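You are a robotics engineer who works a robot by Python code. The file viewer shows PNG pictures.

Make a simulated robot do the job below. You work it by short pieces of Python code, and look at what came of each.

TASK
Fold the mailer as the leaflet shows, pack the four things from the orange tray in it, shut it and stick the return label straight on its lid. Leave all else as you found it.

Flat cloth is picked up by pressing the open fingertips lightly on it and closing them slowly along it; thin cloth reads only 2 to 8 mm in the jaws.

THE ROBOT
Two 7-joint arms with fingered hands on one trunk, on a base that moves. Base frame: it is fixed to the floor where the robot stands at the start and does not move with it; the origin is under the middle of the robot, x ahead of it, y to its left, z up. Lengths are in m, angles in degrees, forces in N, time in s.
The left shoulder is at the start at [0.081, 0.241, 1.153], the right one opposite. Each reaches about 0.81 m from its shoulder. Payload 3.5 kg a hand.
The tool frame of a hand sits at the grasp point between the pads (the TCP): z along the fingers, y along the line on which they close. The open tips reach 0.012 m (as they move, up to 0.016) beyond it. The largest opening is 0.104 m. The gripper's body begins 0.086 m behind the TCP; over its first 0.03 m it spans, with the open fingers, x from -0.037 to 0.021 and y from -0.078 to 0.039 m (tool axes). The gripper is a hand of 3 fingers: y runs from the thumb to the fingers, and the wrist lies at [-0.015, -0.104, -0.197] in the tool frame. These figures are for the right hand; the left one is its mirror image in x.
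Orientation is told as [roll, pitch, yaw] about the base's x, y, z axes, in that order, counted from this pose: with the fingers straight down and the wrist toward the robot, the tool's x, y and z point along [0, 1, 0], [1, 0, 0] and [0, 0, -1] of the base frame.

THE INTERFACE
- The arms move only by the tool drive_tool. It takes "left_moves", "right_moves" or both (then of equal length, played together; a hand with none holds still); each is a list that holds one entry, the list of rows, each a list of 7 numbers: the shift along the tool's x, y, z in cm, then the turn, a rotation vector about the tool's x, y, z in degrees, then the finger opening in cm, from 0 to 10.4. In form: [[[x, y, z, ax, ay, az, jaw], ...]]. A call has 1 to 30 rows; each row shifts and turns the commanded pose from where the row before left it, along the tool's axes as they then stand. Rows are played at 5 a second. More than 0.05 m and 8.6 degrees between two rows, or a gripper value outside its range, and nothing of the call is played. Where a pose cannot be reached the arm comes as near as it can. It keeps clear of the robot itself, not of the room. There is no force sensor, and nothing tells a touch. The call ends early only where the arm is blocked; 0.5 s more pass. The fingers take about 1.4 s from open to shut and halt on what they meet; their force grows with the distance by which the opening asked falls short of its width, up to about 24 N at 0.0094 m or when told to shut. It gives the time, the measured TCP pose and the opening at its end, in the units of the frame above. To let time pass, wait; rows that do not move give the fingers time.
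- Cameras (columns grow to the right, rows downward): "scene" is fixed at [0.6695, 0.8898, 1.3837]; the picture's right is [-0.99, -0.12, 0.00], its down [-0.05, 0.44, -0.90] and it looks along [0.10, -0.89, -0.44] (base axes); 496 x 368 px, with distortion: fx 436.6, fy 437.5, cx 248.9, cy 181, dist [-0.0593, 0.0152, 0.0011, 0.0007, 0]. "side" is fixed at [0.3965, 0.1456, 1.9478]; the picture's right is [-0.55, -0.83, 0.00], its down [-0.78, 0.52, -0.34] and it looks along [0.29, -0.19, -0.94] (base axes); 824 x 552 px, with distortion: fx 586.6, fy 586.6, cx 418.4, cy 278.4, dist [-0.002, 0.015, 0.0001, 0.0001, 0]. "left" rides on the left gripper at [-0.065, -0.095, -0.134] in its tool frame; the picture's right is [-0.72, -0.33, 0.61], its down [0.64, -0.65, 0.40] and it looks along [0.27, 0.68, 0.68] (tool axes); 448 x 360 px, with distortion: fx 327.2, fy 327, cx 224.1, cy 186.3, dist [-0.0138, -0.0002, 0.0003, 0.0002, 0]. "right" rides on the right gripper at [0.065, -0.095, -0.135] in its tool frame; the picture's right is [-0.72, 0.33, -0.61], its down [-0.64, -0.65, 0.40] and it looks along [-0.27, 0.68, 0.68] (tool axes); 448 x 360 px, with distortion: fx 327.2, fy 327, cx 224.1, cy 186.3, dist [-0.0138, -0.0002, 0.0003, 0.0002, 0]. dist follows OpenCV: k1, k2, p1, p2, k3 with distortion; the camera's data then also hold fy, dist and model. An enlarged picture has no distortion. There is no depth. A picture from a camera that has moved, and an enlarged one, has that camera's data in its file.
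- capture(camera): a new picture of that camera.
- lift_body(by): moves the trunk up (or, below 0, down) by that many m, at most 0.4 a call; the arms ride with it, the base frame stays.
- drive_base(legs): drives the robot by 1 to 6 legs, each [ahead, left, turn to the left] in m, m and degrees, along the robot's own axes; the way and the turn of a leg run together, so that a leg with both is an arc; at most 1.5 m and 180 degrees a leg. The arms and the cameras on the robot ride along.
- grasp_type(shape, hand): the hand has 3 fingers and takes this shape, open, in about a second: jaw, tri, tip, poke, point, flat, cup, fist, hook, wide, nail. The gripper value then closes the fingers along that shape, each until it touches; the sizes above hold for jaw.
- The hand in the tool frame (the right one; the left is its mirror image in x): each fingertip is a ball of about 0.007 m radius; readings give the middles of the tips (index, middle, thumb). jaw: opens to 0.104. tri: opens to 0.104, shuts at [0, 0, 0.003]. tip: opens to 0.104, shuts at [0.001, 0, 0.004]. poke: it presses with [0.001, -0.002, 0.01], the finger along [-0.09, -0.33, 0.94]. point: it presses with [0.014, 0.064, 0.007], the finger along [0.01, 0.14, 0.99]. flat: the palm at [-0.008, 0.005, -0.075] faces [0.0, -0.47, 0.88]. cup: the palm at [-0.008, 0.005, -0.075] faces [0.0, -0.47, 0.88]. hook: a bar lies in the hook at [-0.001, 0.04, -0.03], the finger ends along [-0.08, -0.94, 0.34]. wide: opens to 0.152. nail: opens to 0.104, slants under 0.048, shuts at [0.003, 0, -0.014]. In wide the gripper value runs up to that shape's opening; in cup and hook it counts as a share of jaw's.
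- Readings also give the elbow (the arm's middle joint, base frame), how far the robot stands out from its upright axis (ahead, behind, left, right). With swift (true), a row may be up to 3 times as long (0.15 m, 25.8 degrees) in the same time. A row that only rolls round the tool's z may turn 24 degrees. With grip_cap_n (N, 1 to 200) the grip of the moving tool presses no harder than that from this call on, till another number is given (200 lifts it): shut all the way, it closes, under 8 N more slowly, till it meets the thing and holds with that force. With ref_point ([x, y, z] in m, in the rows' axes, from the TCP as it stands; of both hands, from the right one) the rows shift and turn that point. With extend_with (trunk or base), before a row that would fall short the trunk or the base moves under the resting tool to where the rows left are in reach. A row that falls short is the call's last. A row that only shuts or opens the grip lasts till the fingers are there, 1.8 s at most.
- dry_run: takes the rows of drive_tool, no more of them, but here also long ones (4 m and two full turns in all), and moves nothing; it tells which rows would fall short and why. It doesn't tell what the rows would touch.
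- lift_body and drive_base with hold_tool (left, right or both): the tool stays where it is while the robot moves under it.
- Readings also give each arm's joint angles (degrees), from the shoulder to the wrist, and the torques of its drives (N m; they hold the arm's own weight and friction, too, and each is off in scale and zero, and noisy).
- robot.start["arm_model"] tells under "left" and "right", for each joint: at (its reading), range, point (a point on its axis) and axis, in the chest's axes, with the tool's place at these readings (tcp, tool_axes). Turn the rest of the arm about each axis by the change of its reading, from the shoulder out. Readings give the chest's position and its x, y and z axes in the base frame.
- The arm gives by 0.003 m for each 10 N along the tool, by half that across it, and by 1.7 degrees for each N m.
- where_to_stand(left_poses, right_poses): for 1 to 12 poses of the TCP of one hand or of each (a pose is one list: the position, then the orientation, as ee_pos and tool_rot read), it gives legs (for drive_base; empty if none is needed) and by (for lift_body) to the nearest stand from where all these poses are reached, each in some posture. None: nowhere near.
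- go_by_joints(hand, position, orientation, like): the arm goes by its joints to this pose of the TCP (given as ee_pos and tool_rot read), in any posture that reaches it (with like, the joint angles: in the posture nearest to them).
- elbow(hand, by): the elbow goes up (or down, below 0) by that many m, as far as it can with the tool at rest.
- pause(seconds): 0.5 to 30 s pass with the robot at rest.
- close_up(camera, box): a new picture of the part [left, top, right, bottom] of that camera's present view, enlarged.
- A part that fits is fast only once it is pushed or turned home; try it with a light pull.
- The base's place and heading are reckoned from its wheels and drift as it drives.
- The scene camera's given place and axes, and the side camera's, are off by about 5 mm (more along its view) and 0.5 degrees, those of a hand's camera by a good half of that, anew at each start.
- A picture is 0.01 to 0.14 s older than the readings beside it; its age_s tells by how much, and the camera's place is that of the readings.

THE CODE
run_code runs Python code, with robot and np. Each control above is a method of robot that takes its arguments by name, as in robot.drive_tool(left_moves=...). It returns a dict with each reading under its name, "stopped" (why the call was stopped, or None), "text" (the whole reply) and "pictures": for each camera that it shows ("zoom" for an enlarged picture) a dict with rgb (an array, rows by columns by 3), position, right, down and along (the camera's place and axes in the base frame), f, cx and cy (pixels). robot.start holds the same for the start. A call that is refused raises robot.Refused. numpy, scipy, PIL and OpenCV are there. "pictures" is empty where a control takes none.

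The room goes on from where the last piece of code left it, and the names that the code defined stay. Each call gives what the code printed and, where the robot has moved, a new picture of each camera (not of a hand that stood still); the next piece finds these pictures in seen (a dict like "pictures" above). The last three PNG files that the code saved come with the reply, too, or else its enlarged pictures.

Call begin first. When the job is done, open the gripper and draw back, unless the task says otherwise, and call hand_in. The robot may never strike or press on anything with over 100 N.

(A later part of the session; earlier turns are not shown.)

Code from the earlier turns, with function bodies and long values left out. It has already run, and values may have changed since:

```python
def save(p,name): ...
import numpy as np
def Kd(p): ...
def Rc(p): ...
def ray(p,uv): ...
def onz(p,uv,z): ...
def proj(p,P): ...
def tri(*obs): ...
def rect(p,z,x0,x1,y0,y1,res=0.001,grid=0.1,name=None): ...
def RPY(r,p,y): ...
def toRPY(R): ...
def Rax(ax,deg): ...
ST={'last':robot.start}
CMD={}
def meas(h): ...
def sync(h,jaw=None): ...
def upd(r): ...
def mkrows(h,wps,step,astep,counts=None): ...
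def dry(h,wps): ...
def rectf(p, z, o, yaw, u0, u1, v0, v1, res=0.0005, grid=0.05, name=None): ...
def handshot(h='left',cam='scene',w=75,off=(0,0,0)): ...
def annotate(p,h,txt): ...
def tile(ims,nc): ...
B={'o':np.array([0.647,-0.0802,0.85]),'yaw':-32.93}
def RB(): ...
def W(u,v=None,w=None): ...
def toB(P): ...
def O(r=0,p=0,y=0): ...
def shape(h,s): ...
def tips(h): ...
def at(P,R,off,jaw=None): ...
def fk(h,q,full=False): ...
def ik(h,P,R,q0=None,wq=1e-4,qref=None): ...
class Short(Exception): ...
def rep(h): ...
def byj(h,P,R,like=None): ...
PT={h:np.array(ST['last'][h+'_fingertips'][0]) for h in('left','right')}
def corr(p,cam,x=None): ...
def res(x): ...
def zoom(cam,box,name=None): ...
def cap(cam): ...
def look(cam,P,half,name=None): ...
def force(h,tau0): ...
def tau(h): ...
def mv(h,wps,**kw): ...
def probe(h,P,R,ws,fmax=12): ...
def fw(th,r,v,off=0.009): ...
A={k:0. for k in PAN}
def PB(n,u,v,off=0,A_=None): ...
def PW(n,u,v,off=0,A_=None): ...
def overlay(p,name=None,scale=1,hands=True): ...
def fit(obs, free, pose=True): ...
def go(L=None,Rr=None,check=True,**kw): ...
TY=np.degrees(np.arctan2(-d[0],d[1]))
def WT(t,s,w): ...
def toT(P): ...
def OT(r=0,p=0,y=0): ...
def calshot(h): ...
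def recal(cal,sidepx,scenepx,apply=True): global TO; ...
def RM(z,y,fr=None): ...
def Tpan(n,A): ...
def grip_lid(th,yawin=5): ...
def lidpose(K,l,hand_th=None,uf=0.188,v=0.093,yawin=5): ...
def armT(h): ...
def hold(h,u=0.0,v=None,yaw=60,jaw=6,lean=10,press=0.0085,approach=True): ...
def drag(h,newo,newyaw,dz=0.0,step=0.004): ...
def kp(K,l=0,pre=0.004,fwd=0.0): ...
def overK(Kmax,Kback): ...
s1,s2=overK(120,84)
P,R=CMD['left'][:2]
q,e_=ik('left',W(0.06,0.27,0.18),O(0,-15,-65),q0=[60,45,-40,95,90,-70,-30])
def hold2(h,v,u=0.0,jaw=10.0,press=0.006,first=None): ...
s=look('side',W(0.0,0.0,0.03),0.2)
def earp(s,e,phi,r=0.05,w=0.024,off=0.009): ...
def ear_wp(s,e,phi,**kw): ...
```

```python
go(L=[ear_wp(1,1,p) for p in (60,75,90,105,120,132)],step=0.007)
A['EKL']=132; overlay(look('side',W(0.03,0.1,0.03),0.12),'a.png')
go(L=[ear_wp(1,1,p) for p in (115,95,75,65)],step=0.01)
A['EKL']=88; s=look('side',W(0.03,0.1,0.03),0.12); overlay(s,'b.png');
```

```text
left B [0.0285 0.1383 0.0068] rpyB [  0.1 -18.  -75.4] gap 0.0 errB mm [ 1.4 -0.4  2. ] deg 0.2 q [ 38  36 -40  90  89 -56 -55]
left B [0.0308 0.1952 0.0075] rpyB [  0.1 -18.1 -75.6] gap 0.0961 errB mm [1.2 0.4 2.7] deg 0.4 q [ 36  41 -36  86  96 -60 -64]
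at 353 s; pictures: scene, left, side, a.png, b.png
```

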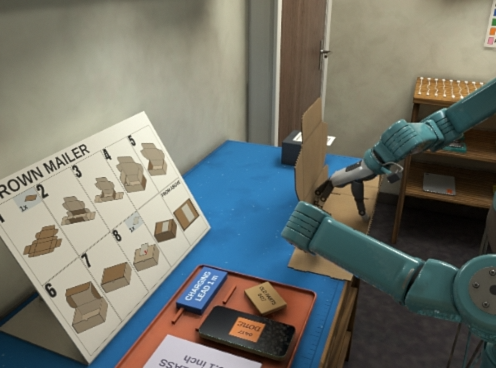

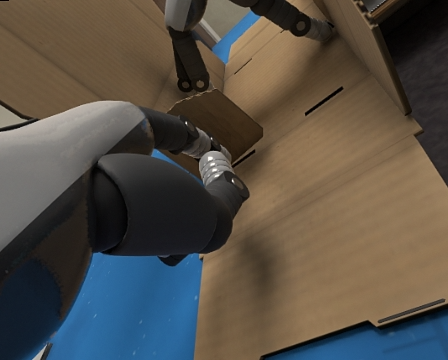

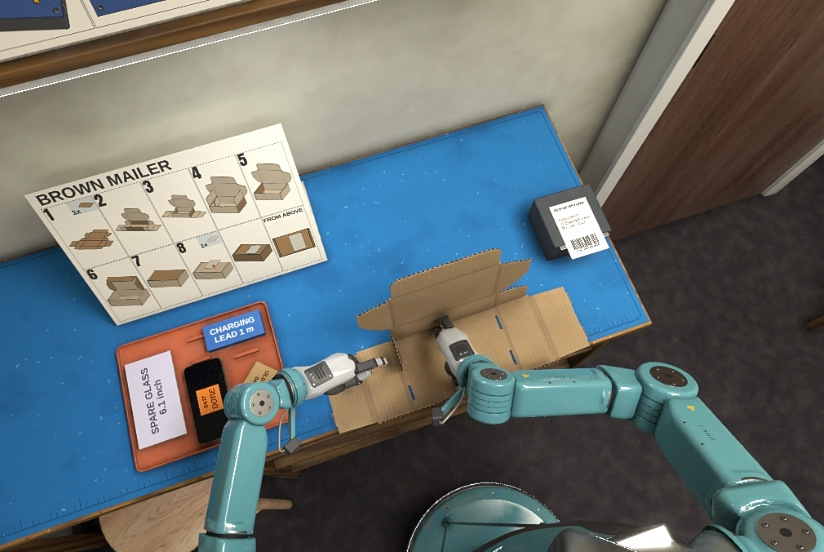

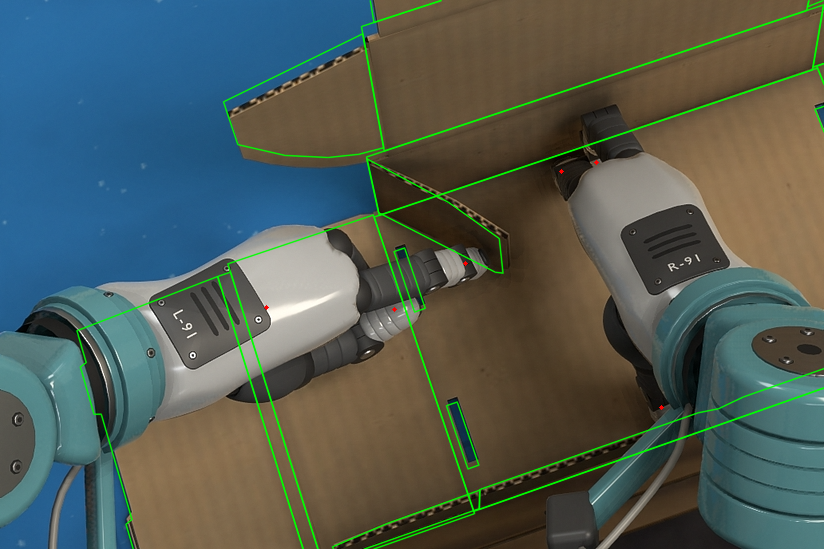

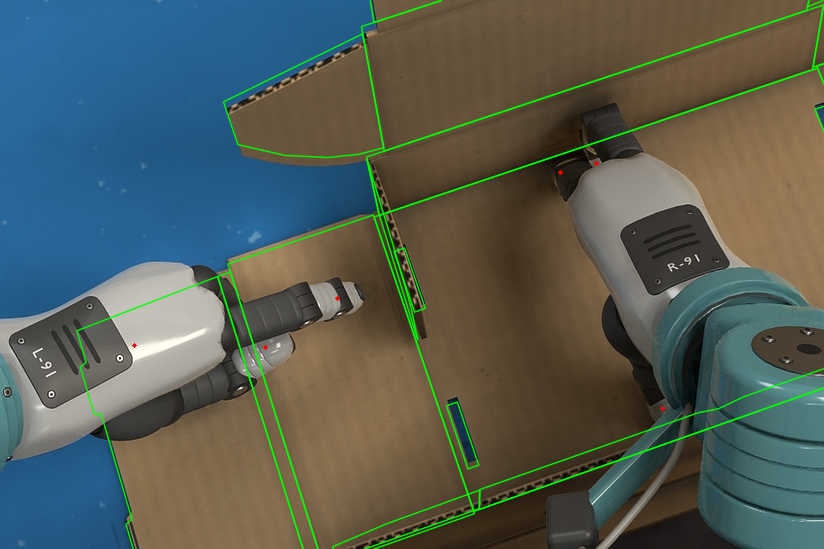

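```python
A.update(EKL=91,F=84)
go(L=[at(W(0.0,0.2,0.06),O(0,-18,-72),PT['left']),at(W(-0.05,0.205,0.07),O(0,-18,-62),PT['left']),at(W(-0.1,0.19,0.05),O(0,-18,-55),PT['left']),ear_wp(1,-1,-16)],step=0.015)
go(L=[ear_wp(1,-1,p) for p in range(0,46,15)],step=0.007)
A['EFL']=45; overlay(look('side',W(-0.02,0.1,0.03),0.12),'a.png')
```

```text
left B [-0.1159  0.2064  0.0062] rpyB [  0.3 -17.9 -54.7] gap 0.0961 errB mm [ 0.8 -0.3  1.4] deg 0.5 q [ -5  64 -24 129  60 -28 -17]
left B [-0.0561  0.2049  0.0077] rpyB [  0.4 -18.  -64.8] gap 0.0961 errB mm [-0.6 -1.   2.9] deg 0.4 q [ 16  57 -33 114  87 -40 -44]
at 361 s; pictures: scene, left, side, a.png
```

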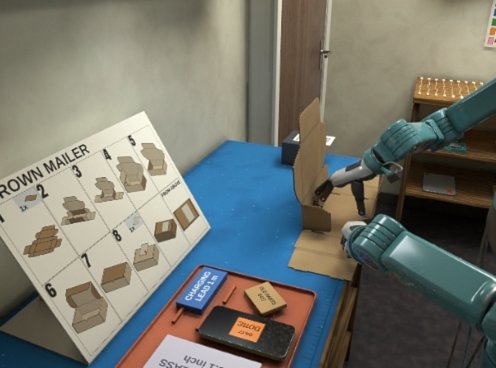

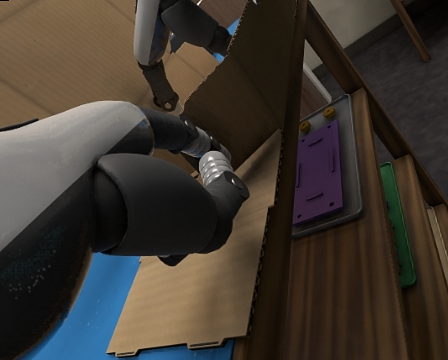

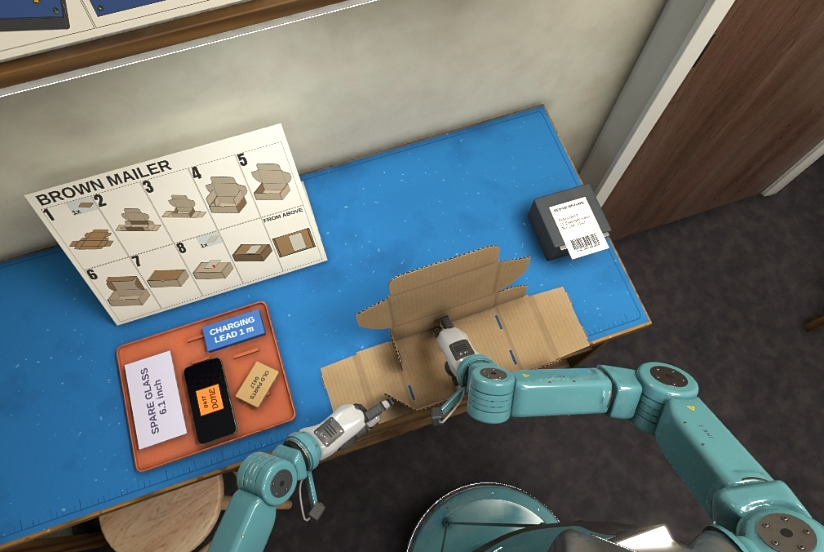

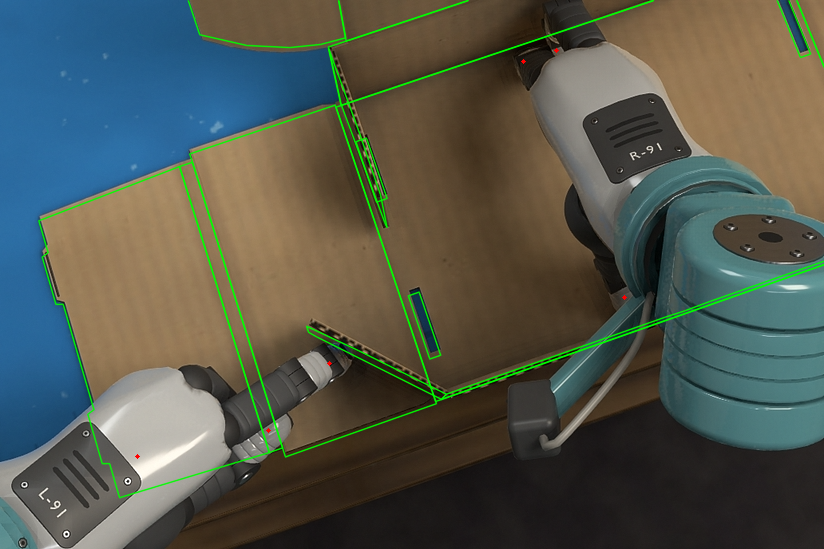

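```python
go(L=[ear_wp(1,-1,p) for p in (60,75,90,105,120,133)],step=0.007)
A['EFL']=133; overlay(look('side',W(-0.02,0.1,0.03),0.12),'a.png')
go(L=[ear_wp(1,-1,p) for p in (115,95,75,65)]+[at(W(-0.03,0.17,0.05),O(0,-18,-68),PT['left'])],step=0.01)
A['EFL']=91; s=look('side',W(-0.02,0.1,0.03),0.12); overlay(s,'b.png');
```

```text
left B [-0.03    0.1376  0.0062] rpyB [  0.4 -18.1 -75.1] gap 0.0961 errB mm [ 0.8 -0.3  1.4] deg 0.5 q [ 29  44 -40 105  85 -50 -48]
left B [-0.0392  0.23    0.0342] rpyB [  0.3 -18.  -67.9] gap 0.0961 errB mm [0.3 0.3 3.4] deg 0.4 q [ 19  59 -29 110  97 -46 -52]
at 367 s; pictures: scene, left, side, a.png, b.png
```

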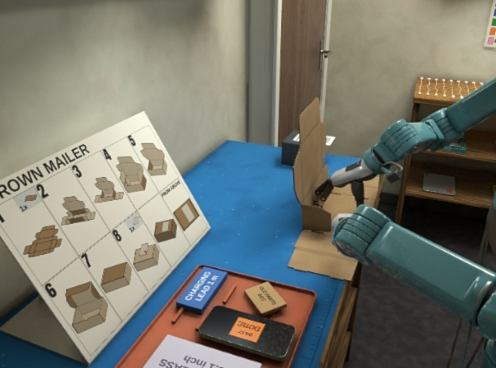

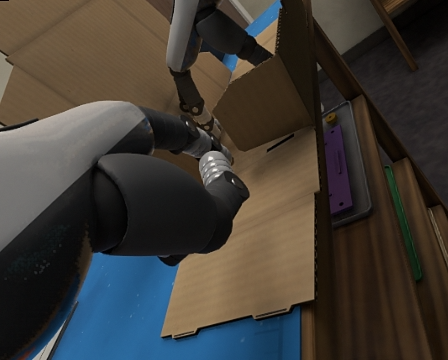

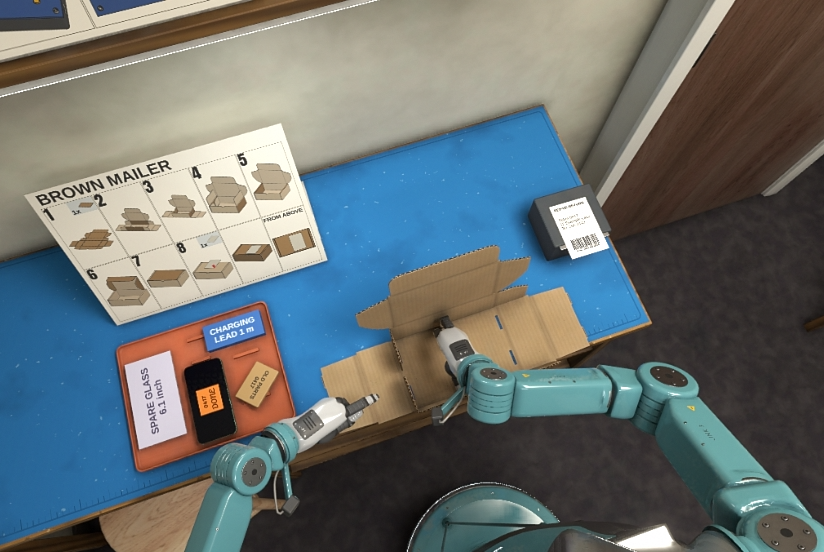

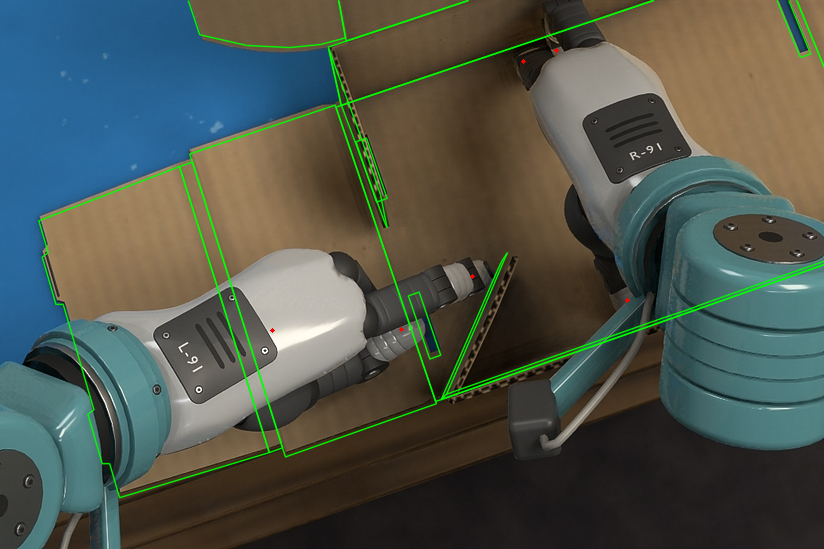

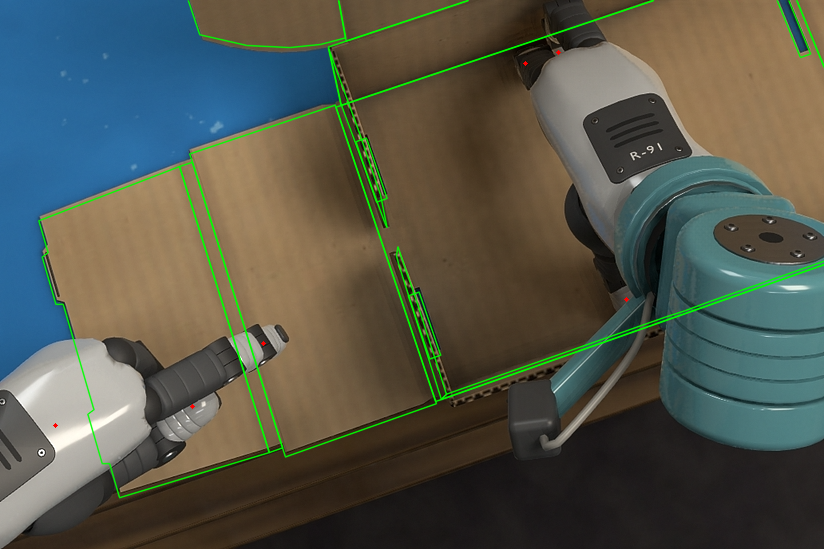

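```python
def unhold(h,v):
    R=CMD[h][1]
    mv(h,[(W(0,v,0.02),R),(W(-0.005,v,0.028),R,7.0),(W(-0.01,v,0.06),R,6.5),(W(-0.012,v,0.115),R,6.5)],step=0.012,quiet=True)
unhold('right',0.015)
go(Rr=[(W(-0.015,-0.12,0.13),O(0,0,25)),(W(0.03,-0.27,0.16),O(0,-12,62))],L=[(W(-0.02,0.23,0.1),O(0,-12,-60)),(W(-0.01,0.2,0.13),O(0,-5,-50))])
shape('right','point'); shape('left','jaw')
s=look('side',W(0.0,0.0,0.03),0.2); A.update(K=89,F=89); overlay(s,'a.png');
```

```text
left B [-0.0095  0.1979  0.1314] rpyB [  0.5  -5.2 -49.8] gap 0.0961 errB mm [ 0.5 -2.1  1.4] deg 0.6 q [ 44  53 -36 123  67 -69   3]
right B [ 0.0293 -0.2678  0.1639] rpyB [  0.1 -12.4  62.2] gap 0.0654 errB mm [-0.7  2.2  3.9] deg 0.5 q [ 52  64 -38  97 106 -65 -44]
at 375 s; pictures: scene, right, left, side, a.png
```

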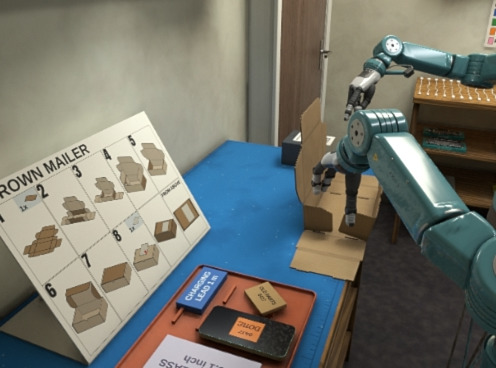

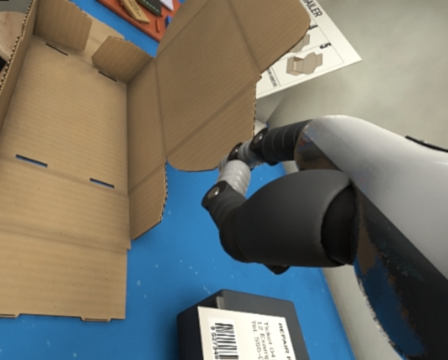

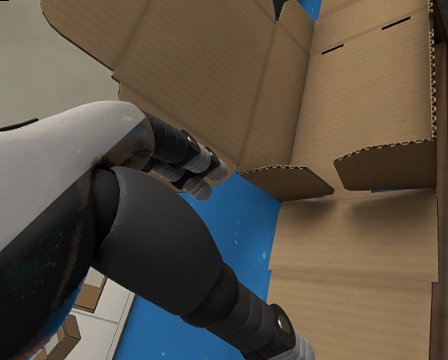

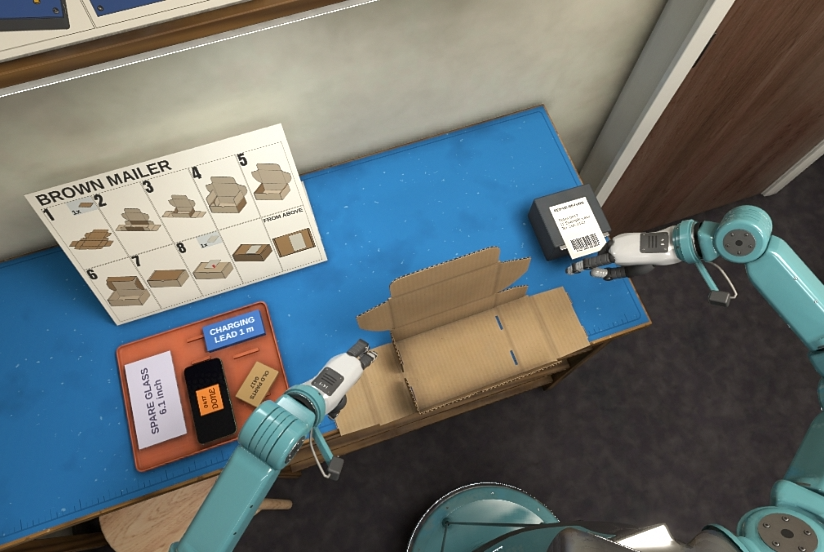

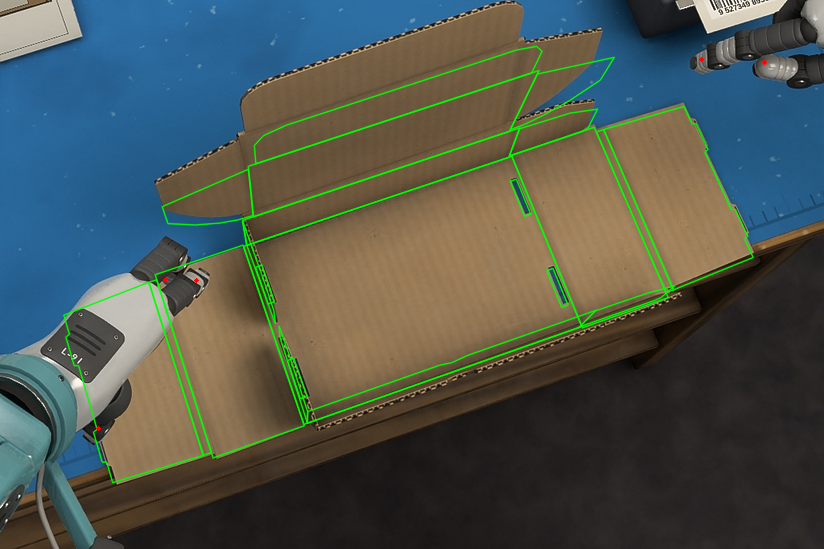

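```python
A.update(K=82,F=80,lid=2)
hold2('left',-0.015,first=[(W(-0.02,0.12,0.13),O(0,0,-25),6.5)])
print(ST['last']['right_fingertips'])
go(Rr=[at(W(0.06,-0.21,0.12),O(0,-18,68),PT['right']),at(W(0.10,-0.185,0.07),O(0,-18,72),PT['right']),at(W(0.10,-0.18,0.04),O(0,-18,74),PT['right']),ear_wp(-1,1,-16)],step=0.015)
go(Rr=[ear_wp(-1,1,p) for p in range(0,46,15)],step=0.007)
A['EKR']=45; overlay(look('side',W(0.03,-0.1,0.03),0.12),'a.png')
```

```text
left B [ 0.0006 -0.0162  0.012 ] rpyB [ 0.  -1.   0.4] gap 0.0962 errB mm [ 0.6 -1.2  6. ] deg 1.1 q [ 58   8 -79  97  14 -93  80]
hold force [-0.4  1.7  6.1] tips [[0.058, -0.022, 0.01], [0.058, -0.005, 0.01], [-0.057, -0.016, 0.009]]
[[0.0138, 0.0617, -0.0002], [-0.0101, -0.0069, -0.057], [0.0181, 0.0313, -0.0267]]
right B [ 0.094  -0.2125  0.0062] rpyB [ -0.1 -18.   75.8] gap 0.0002 errB mm [ 0.4 -1.4  1.4] deg 0.2 q [ 53  35 -43  55 107 -70 -83]
right B [ 0.0426 -0.2071  0.0073] rpyB [  0.1 -18.2  75.9] gap 0.096 errB mm [0.4 0.1 2.5] deg 0.2 q [ 44  44 -42  74 108 -64 -76]
at 388 s; pictures: scene, right, left, side, a.png
```

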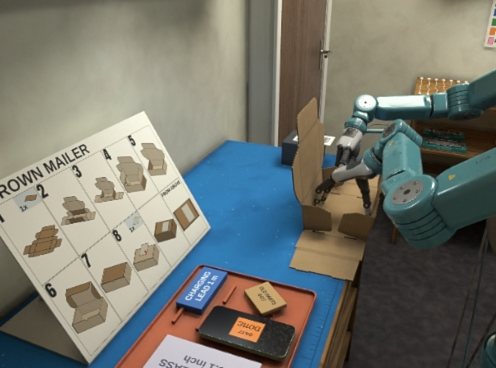

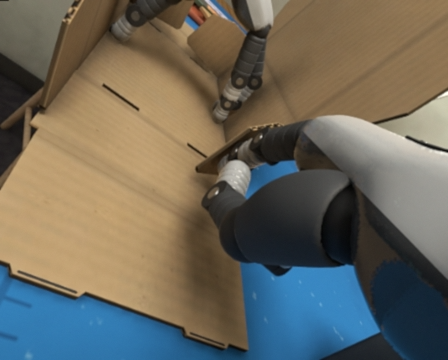

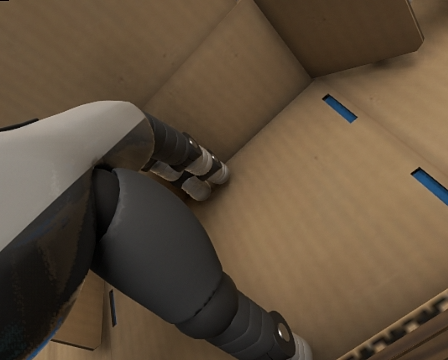

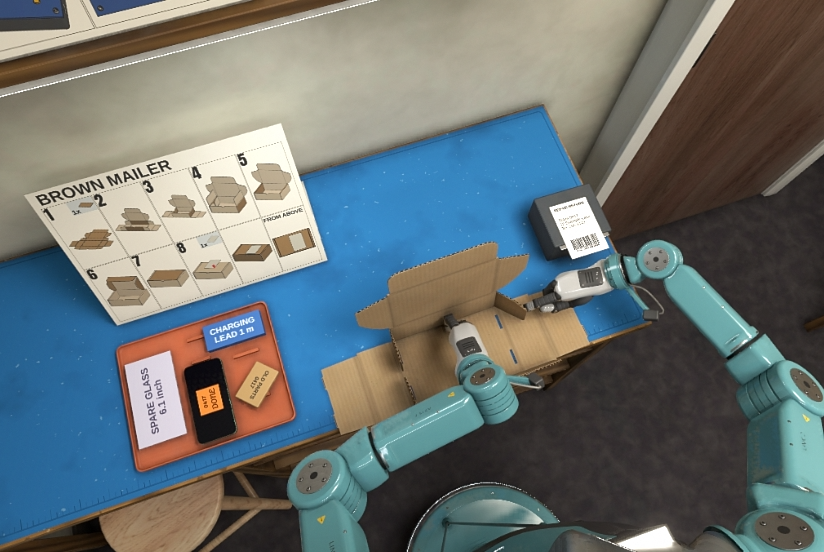

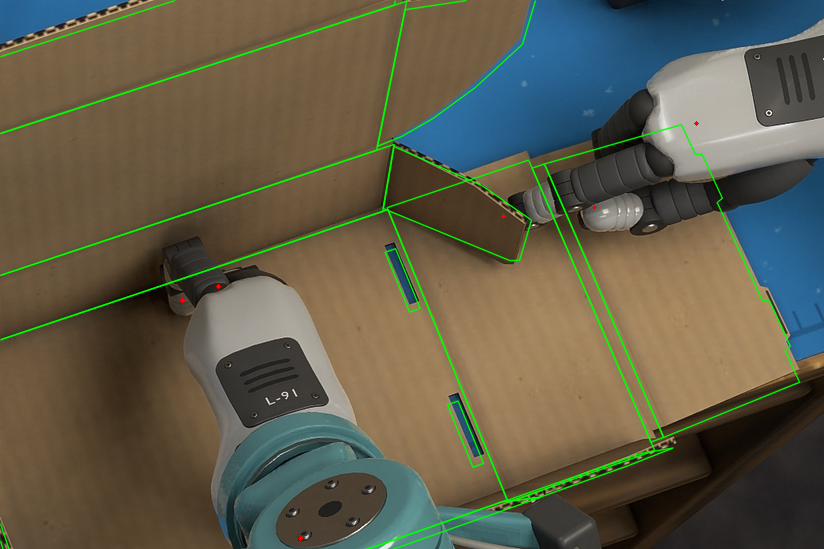

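```python
B['o']=B['o']+RB()@[0.0015,0,0]
go(Rr=[ear_wp(-1,1,p) for p in (60,75,90,105,120,133)],step=0.007)
A['EKR']=133; overlay(look('side',W(0.03,-0.1,0.03),0.12),'a.png')
go(Rr=[ear_wp(-1,1,p) for p in (115,95,75,65)],step=0.01)
A['EKR']=91
go(Rr=[at(W(0.0,-0.2,0.06),O(0,-18,72),PT['right']),at(W(-0.05,-0.205,0.07),O(0,-18,62),PT['right']),at(W(-0.105,-0.19,0.05),O(0,-18,55),PT['right']),ear_wp(-1,-1,-18)],step=0.015)
go(Rr=[ear_wp(-1,-1,p) for p in range(0,46,15)],step=0.007)
A['EFR']=45; overlay(look('side',W(-0.02,-0.1,0.03),0.12),'b.png');
```

```text
right B [ 0.0266 -0.1389  0.0072] rpyB [ -0.1 -18.2  75.1] gap 0.0 errB mm [-1.  -0.9  2.4] deg 0.2 q [ 42  42 -46  85 100 -55 -64]
right B [ 0.0287 -0.1952  0.0076] rpyB [ -0.  -18.2  76.3] gap 0.0 errB mm [-1.  -0.4  2.8] deg 0.5 q [ 42  46 -43  80 108 -61 -74]
right B [-0.1199 -0.2071  0.0053] rpyB [  0.1 -18.1  55. ] gap 0.0 errB mm [ 0.1 -1.3  0.5] deg 0.2 q [  8  78 -42 124  90 -14 -40]
right B [-0.0588 -0.2049  0.0069] rpyB [  0.1 -18.2  65. ] gap 0.0959 errB mm [-1.6  0.9  2.1] deg 0.4 q [ 21  64 -38 108 105 -38 -60]
at 401 s; pictures: scene, right, side, a.png, b.png
```

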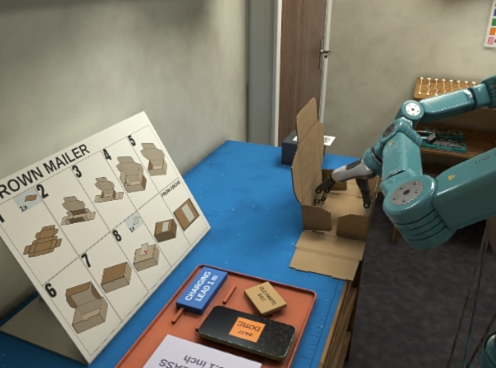

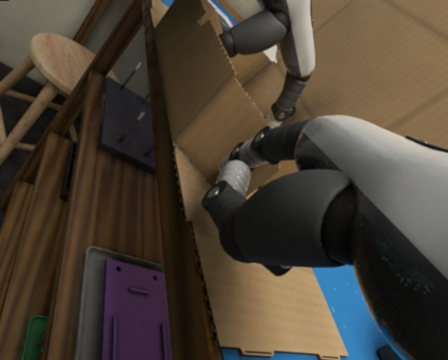

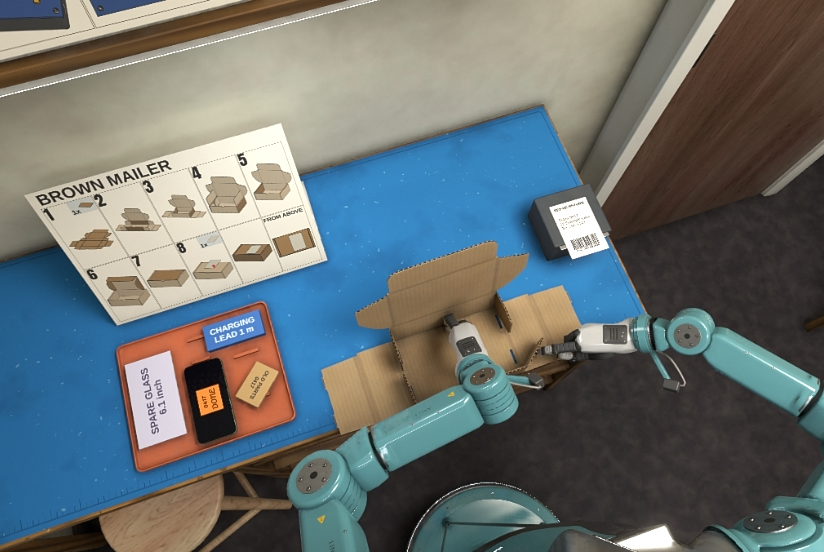

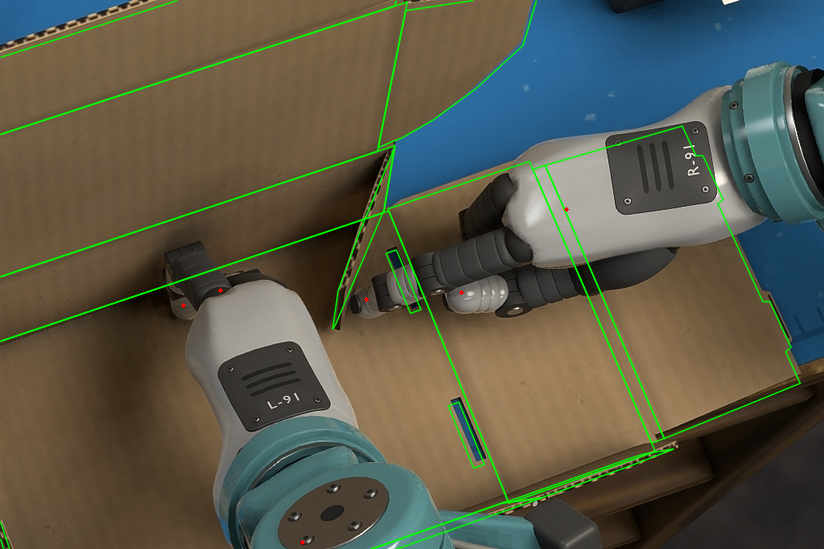

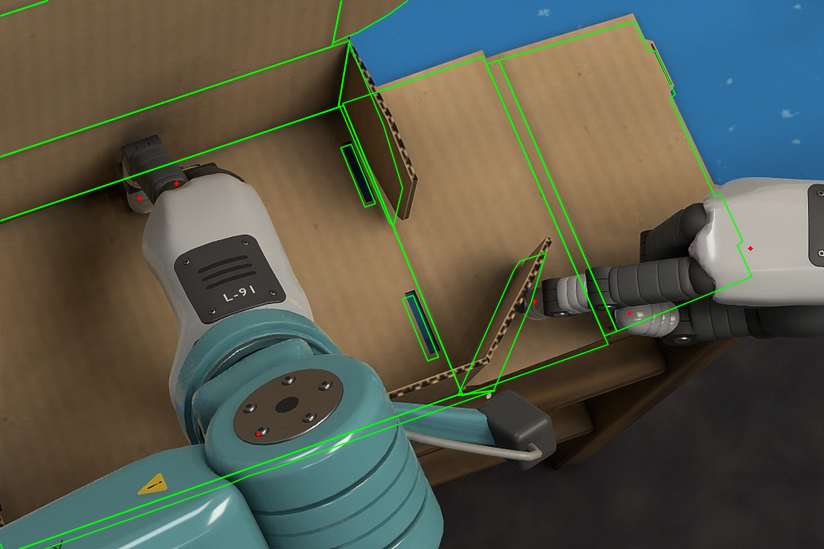

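```python
B['yaw']+=0.6; B['o']=B['o']+RB()@[0.001,0,0]
A.update(F=88,EKR=84)
go(Rr=[ear_wp(-1,-1,p,w=w) for p,w in ((60,0.028),(75,0.032))],step=0.006)
A['EFR']=75; overlay(look('side',W(-0.02,-0.1,0.03),0.12),'a.png');
```

```text
right B [-0.034  -0.186   0.0148] rpyB [  0.  -18.1  69.7] gap 0.0001 errB mm [-1.9  0.6  2. ] deg 0.3 q [ 30  57 -40 101 104 -47 -61]
at 403 s; pictures: scene, right, side, a.png
```

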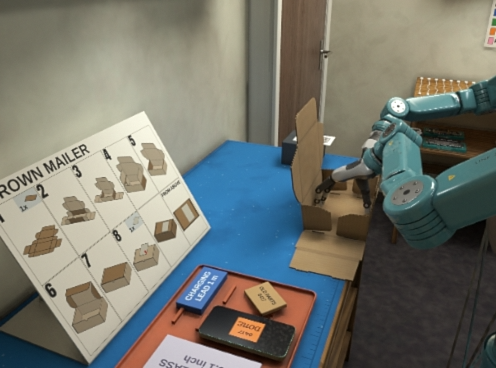

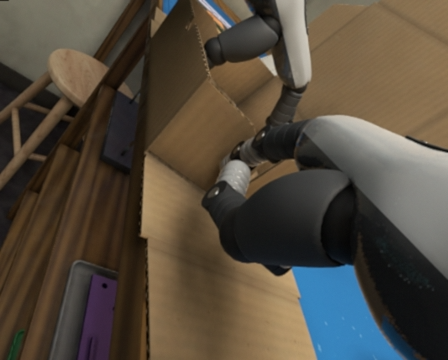

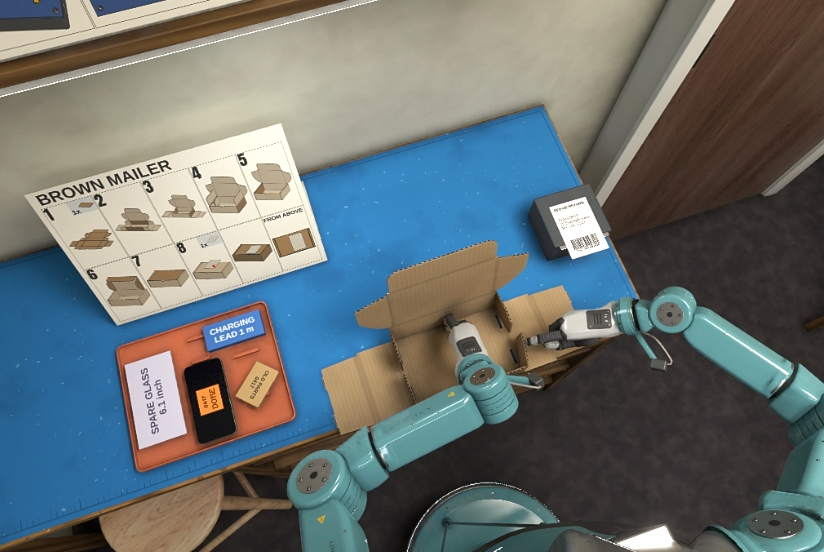

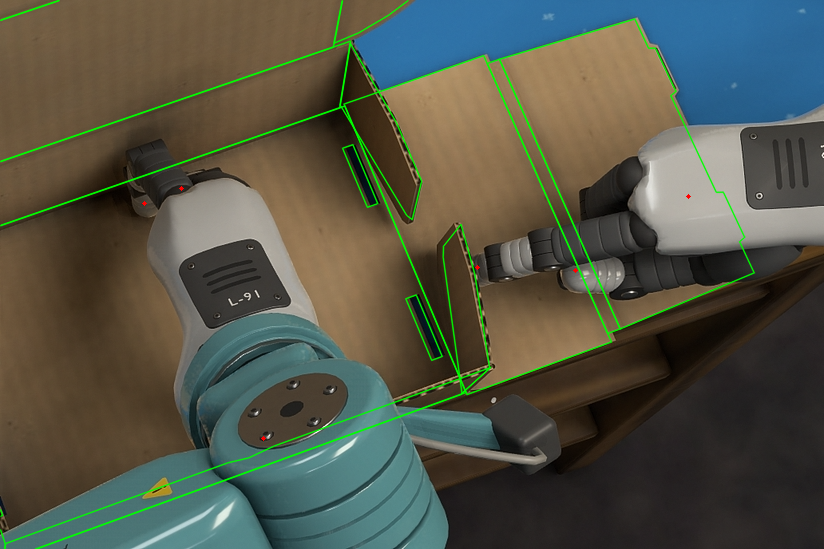

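```python
go(Rr=[ear_wp(-1,-1,p,w=0.028) for p in (90,105,120,130,137)],step=0.007)
A['EFR']=137; overlay(look('side',W(-0.02,-0.1,0.03),0.12),'a.png')
go(Rr=[ear_wp(-1,-1,p,w=0.028) for p in (115,95,75)]+[ear_wp(-1,1,72)],step=0.01)
go(Rr=[ear_wp(-1,1,p) for p in (90,105,120,132,141)],step=0.007)
go(Rr=[ear_wp(-1,1,p) for p in (120,100,80)]+[at(W(0.01,-0.16,0.05),O(0,-18,74),PT['right'])],step=0.01)
A.update(EFR=91,EKR=91); s=look('side',W(-0.0,-0.1,0.03),0.12); overlay(s,'b.png');
```

```text
right B [-0.0333 -0.1349  0.0125] rpyB [ -0.1 -18.5  75.7] gap 0.0001 errB mm [-2.6  0.1  3.7] deg 0.5 q [ 34  49 -44 100  99 -50 -59]
right B [ 0.0268 -0.1877  0.0059] rpyB [  0.  -18.4  76.1] gap 0.0001 errB mm [0.6 1.8 1.1] deg 0.5 q [ 41  44 -41  80 106 -62 -73]
right B [ 0.0307 -0.1327  0.0064] rpyB [ -0.2 -18.5  75.5] gap 0.0962 errB mm [-1.  -0.4  1.6] deg 0.7 q [ 43  40 -46  83 100 -56 -65]
right B [ 0.0055 -0.2204  0.0316] rpyB [ -0.1 -18.   74.4] gap 0.0002 errB mm [-1.2  0.   0.8] deg 0.4 q [ 38  52 -38  87 109 -62 -70]
at 414 s; pictures: scene, right, side, a.png, b.png
```

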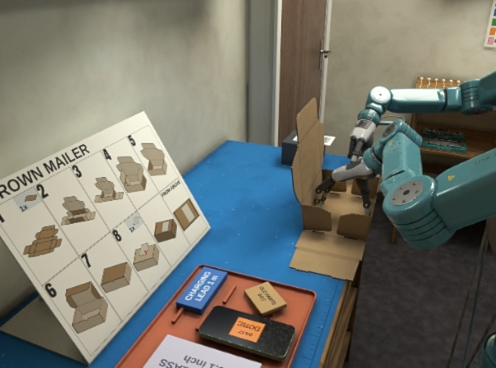

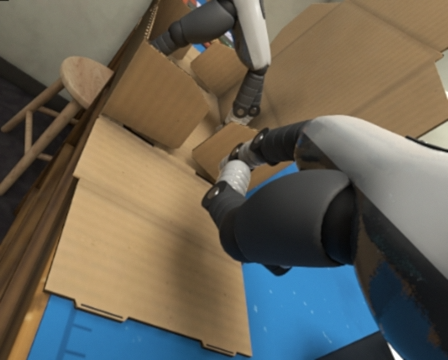

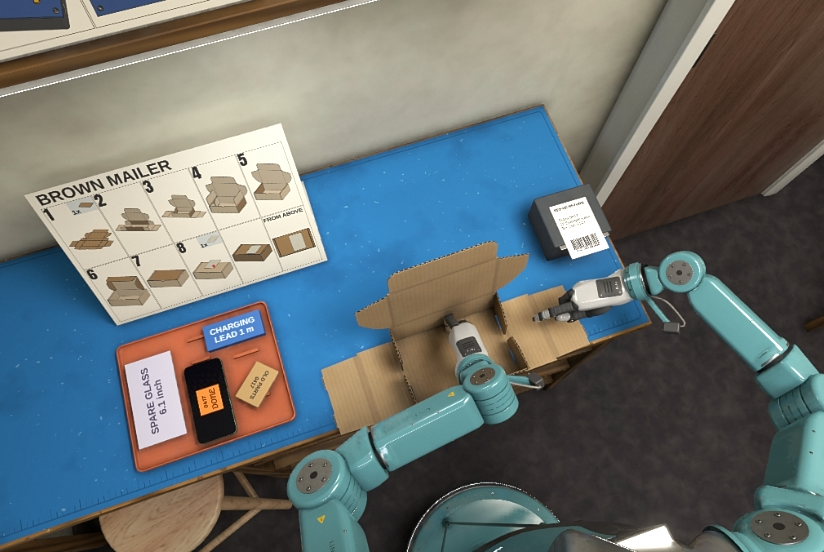

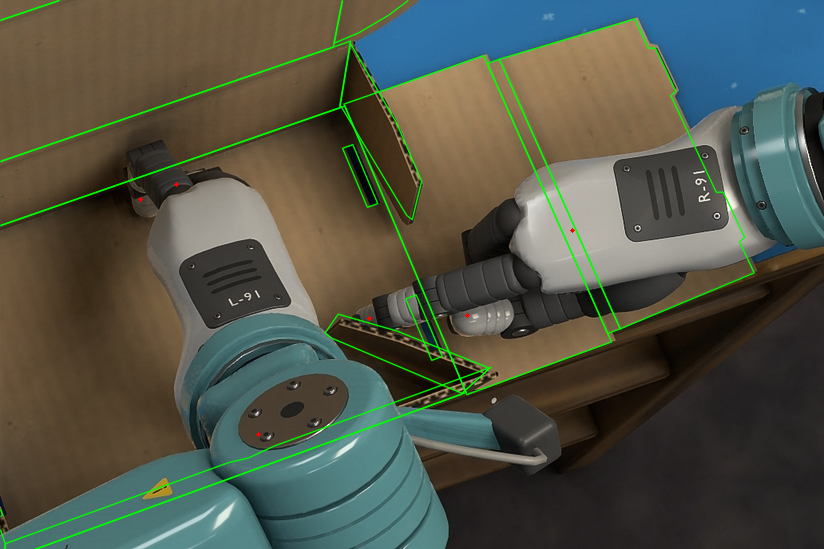

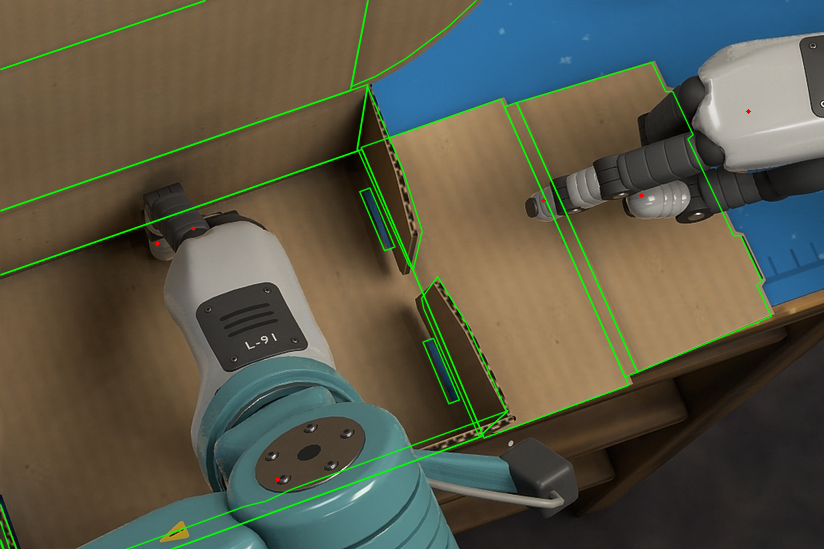

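```python
go(Rr=[at(W(0.03,-0.21,0.1),O(0,-18,70),PT['right'])])
unhold('left',-0.015)
go(L=[(W(-0.06,0.01,0.115),O(0,0,0),4)])
s=look('side',W(0.0,0.0,0.03),0.2); overlay(s,'a.png'); c=cap('right'); overlay(c,'b.png',2);
```

```text
right B [ 0.0217 -0.2703  0.0821] rpyB [ -0.2 -18.1  70.4] gap 0.0002 errB mm [-0.9 -0.3  1.3] deg 0.4 q [ 42  58 -36  85 114 -66 -68]
left B [-0.0604  0.0092  0.1168] rpyB [ 0.1 -0.2  0. ] gap 0.0416 errB mm [-0.4 -0.8  1.8] deg 0.2 q [  75   12  -82  120   35 -110   95]
at 419 s; pictures: scene, right, left, side, a.png, b.png
```

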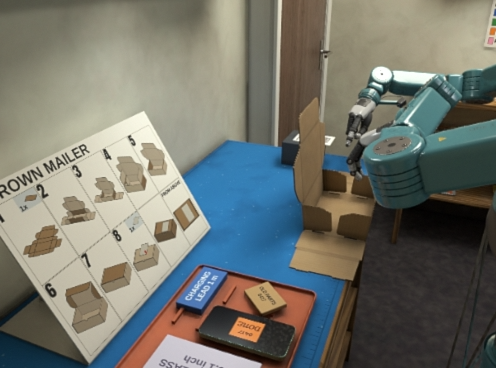

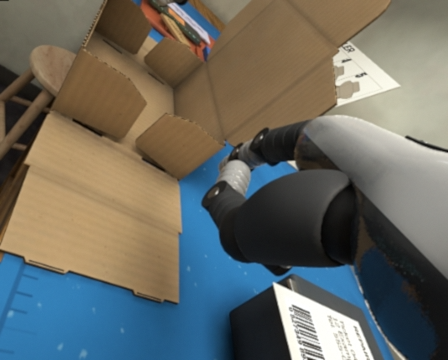

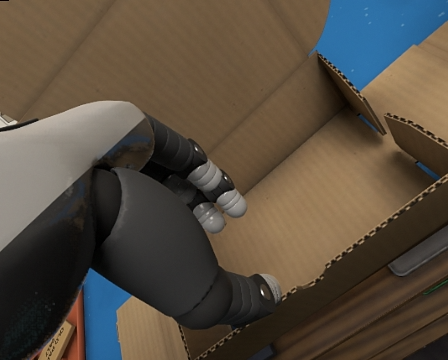

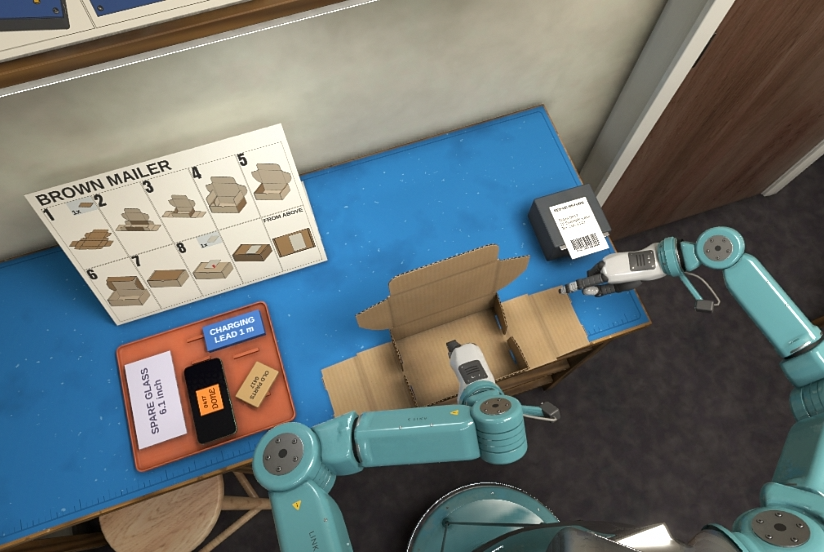

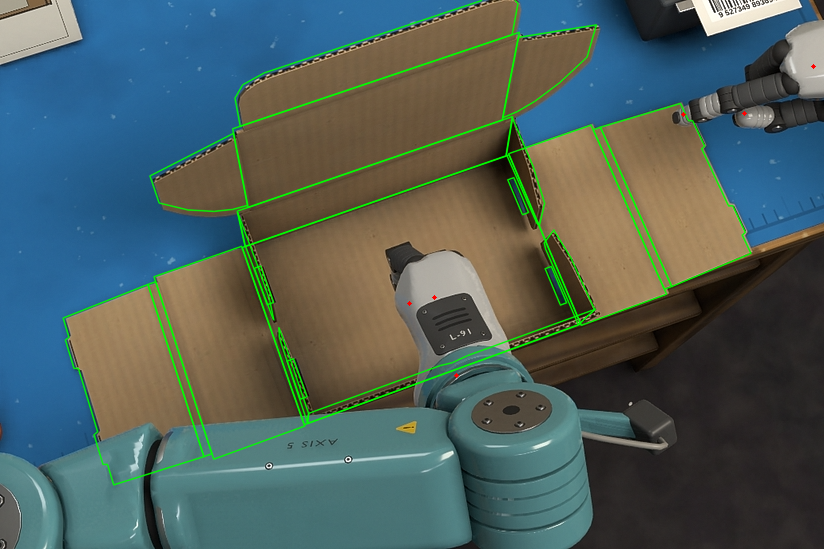

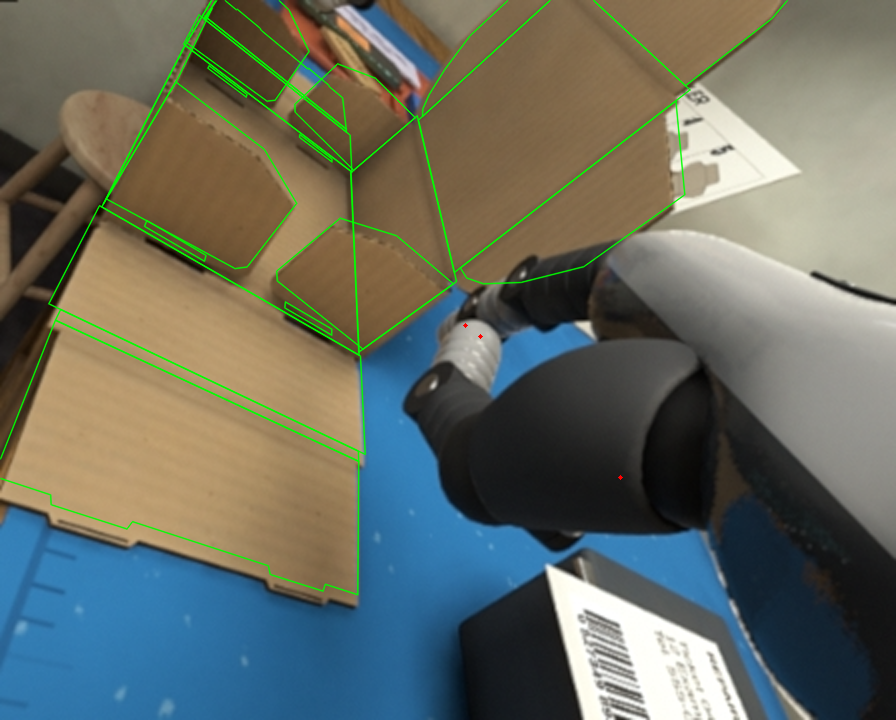

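```python
A.update(K=83,F=84,lid=2)
R=O(0,0,0)
go(L=[(W(-0.073,-0.012,0.10),R,4),(W(-0.075,-0.012,0.019),R,4)],step=0.015)
go(L=[(W(-0.088-0.014,-0.012,0.019),R,4)],step=0.003)
go(L=[(W(-0.088,-0.012,0.019),R,4),(W(-0.085,-0.012,0.10),R,4),(W(-0.04,0.0,0.115),R,6)],step=0.015)
s=look('side',W(0.0,0.0,0.03),0.2); overlay(s,'a.png');
```

```text
left B [-0.0737 -0.0135  0.0205] rpyB [ 0.1 -0.1  0. ] gap 0.0385 errB mm [ 1.3 -1.5  1.5] deg 0.1 q [ 73   8 -99 111  28 -98 105]
left B [-0.1007 -0.0137  0.0209] rpyB [ 0.1 -0.1  0. ] gap 0.0386 errB mm [ 1.3 -1.7  1.9] deg 0.1 q [  71    7 -100  114   27 -102  108]
left B [-0.0409 -0.0014  0.1161] rpyB [ 0.1 -0.1  0. ] gap 0.0592 errB mm [-0.9 -1.4  1.1] deg 0.1 q [  85   11  -90  114   42 -101  100]
at 426 s; pictures: scene, left, side, a.png
```

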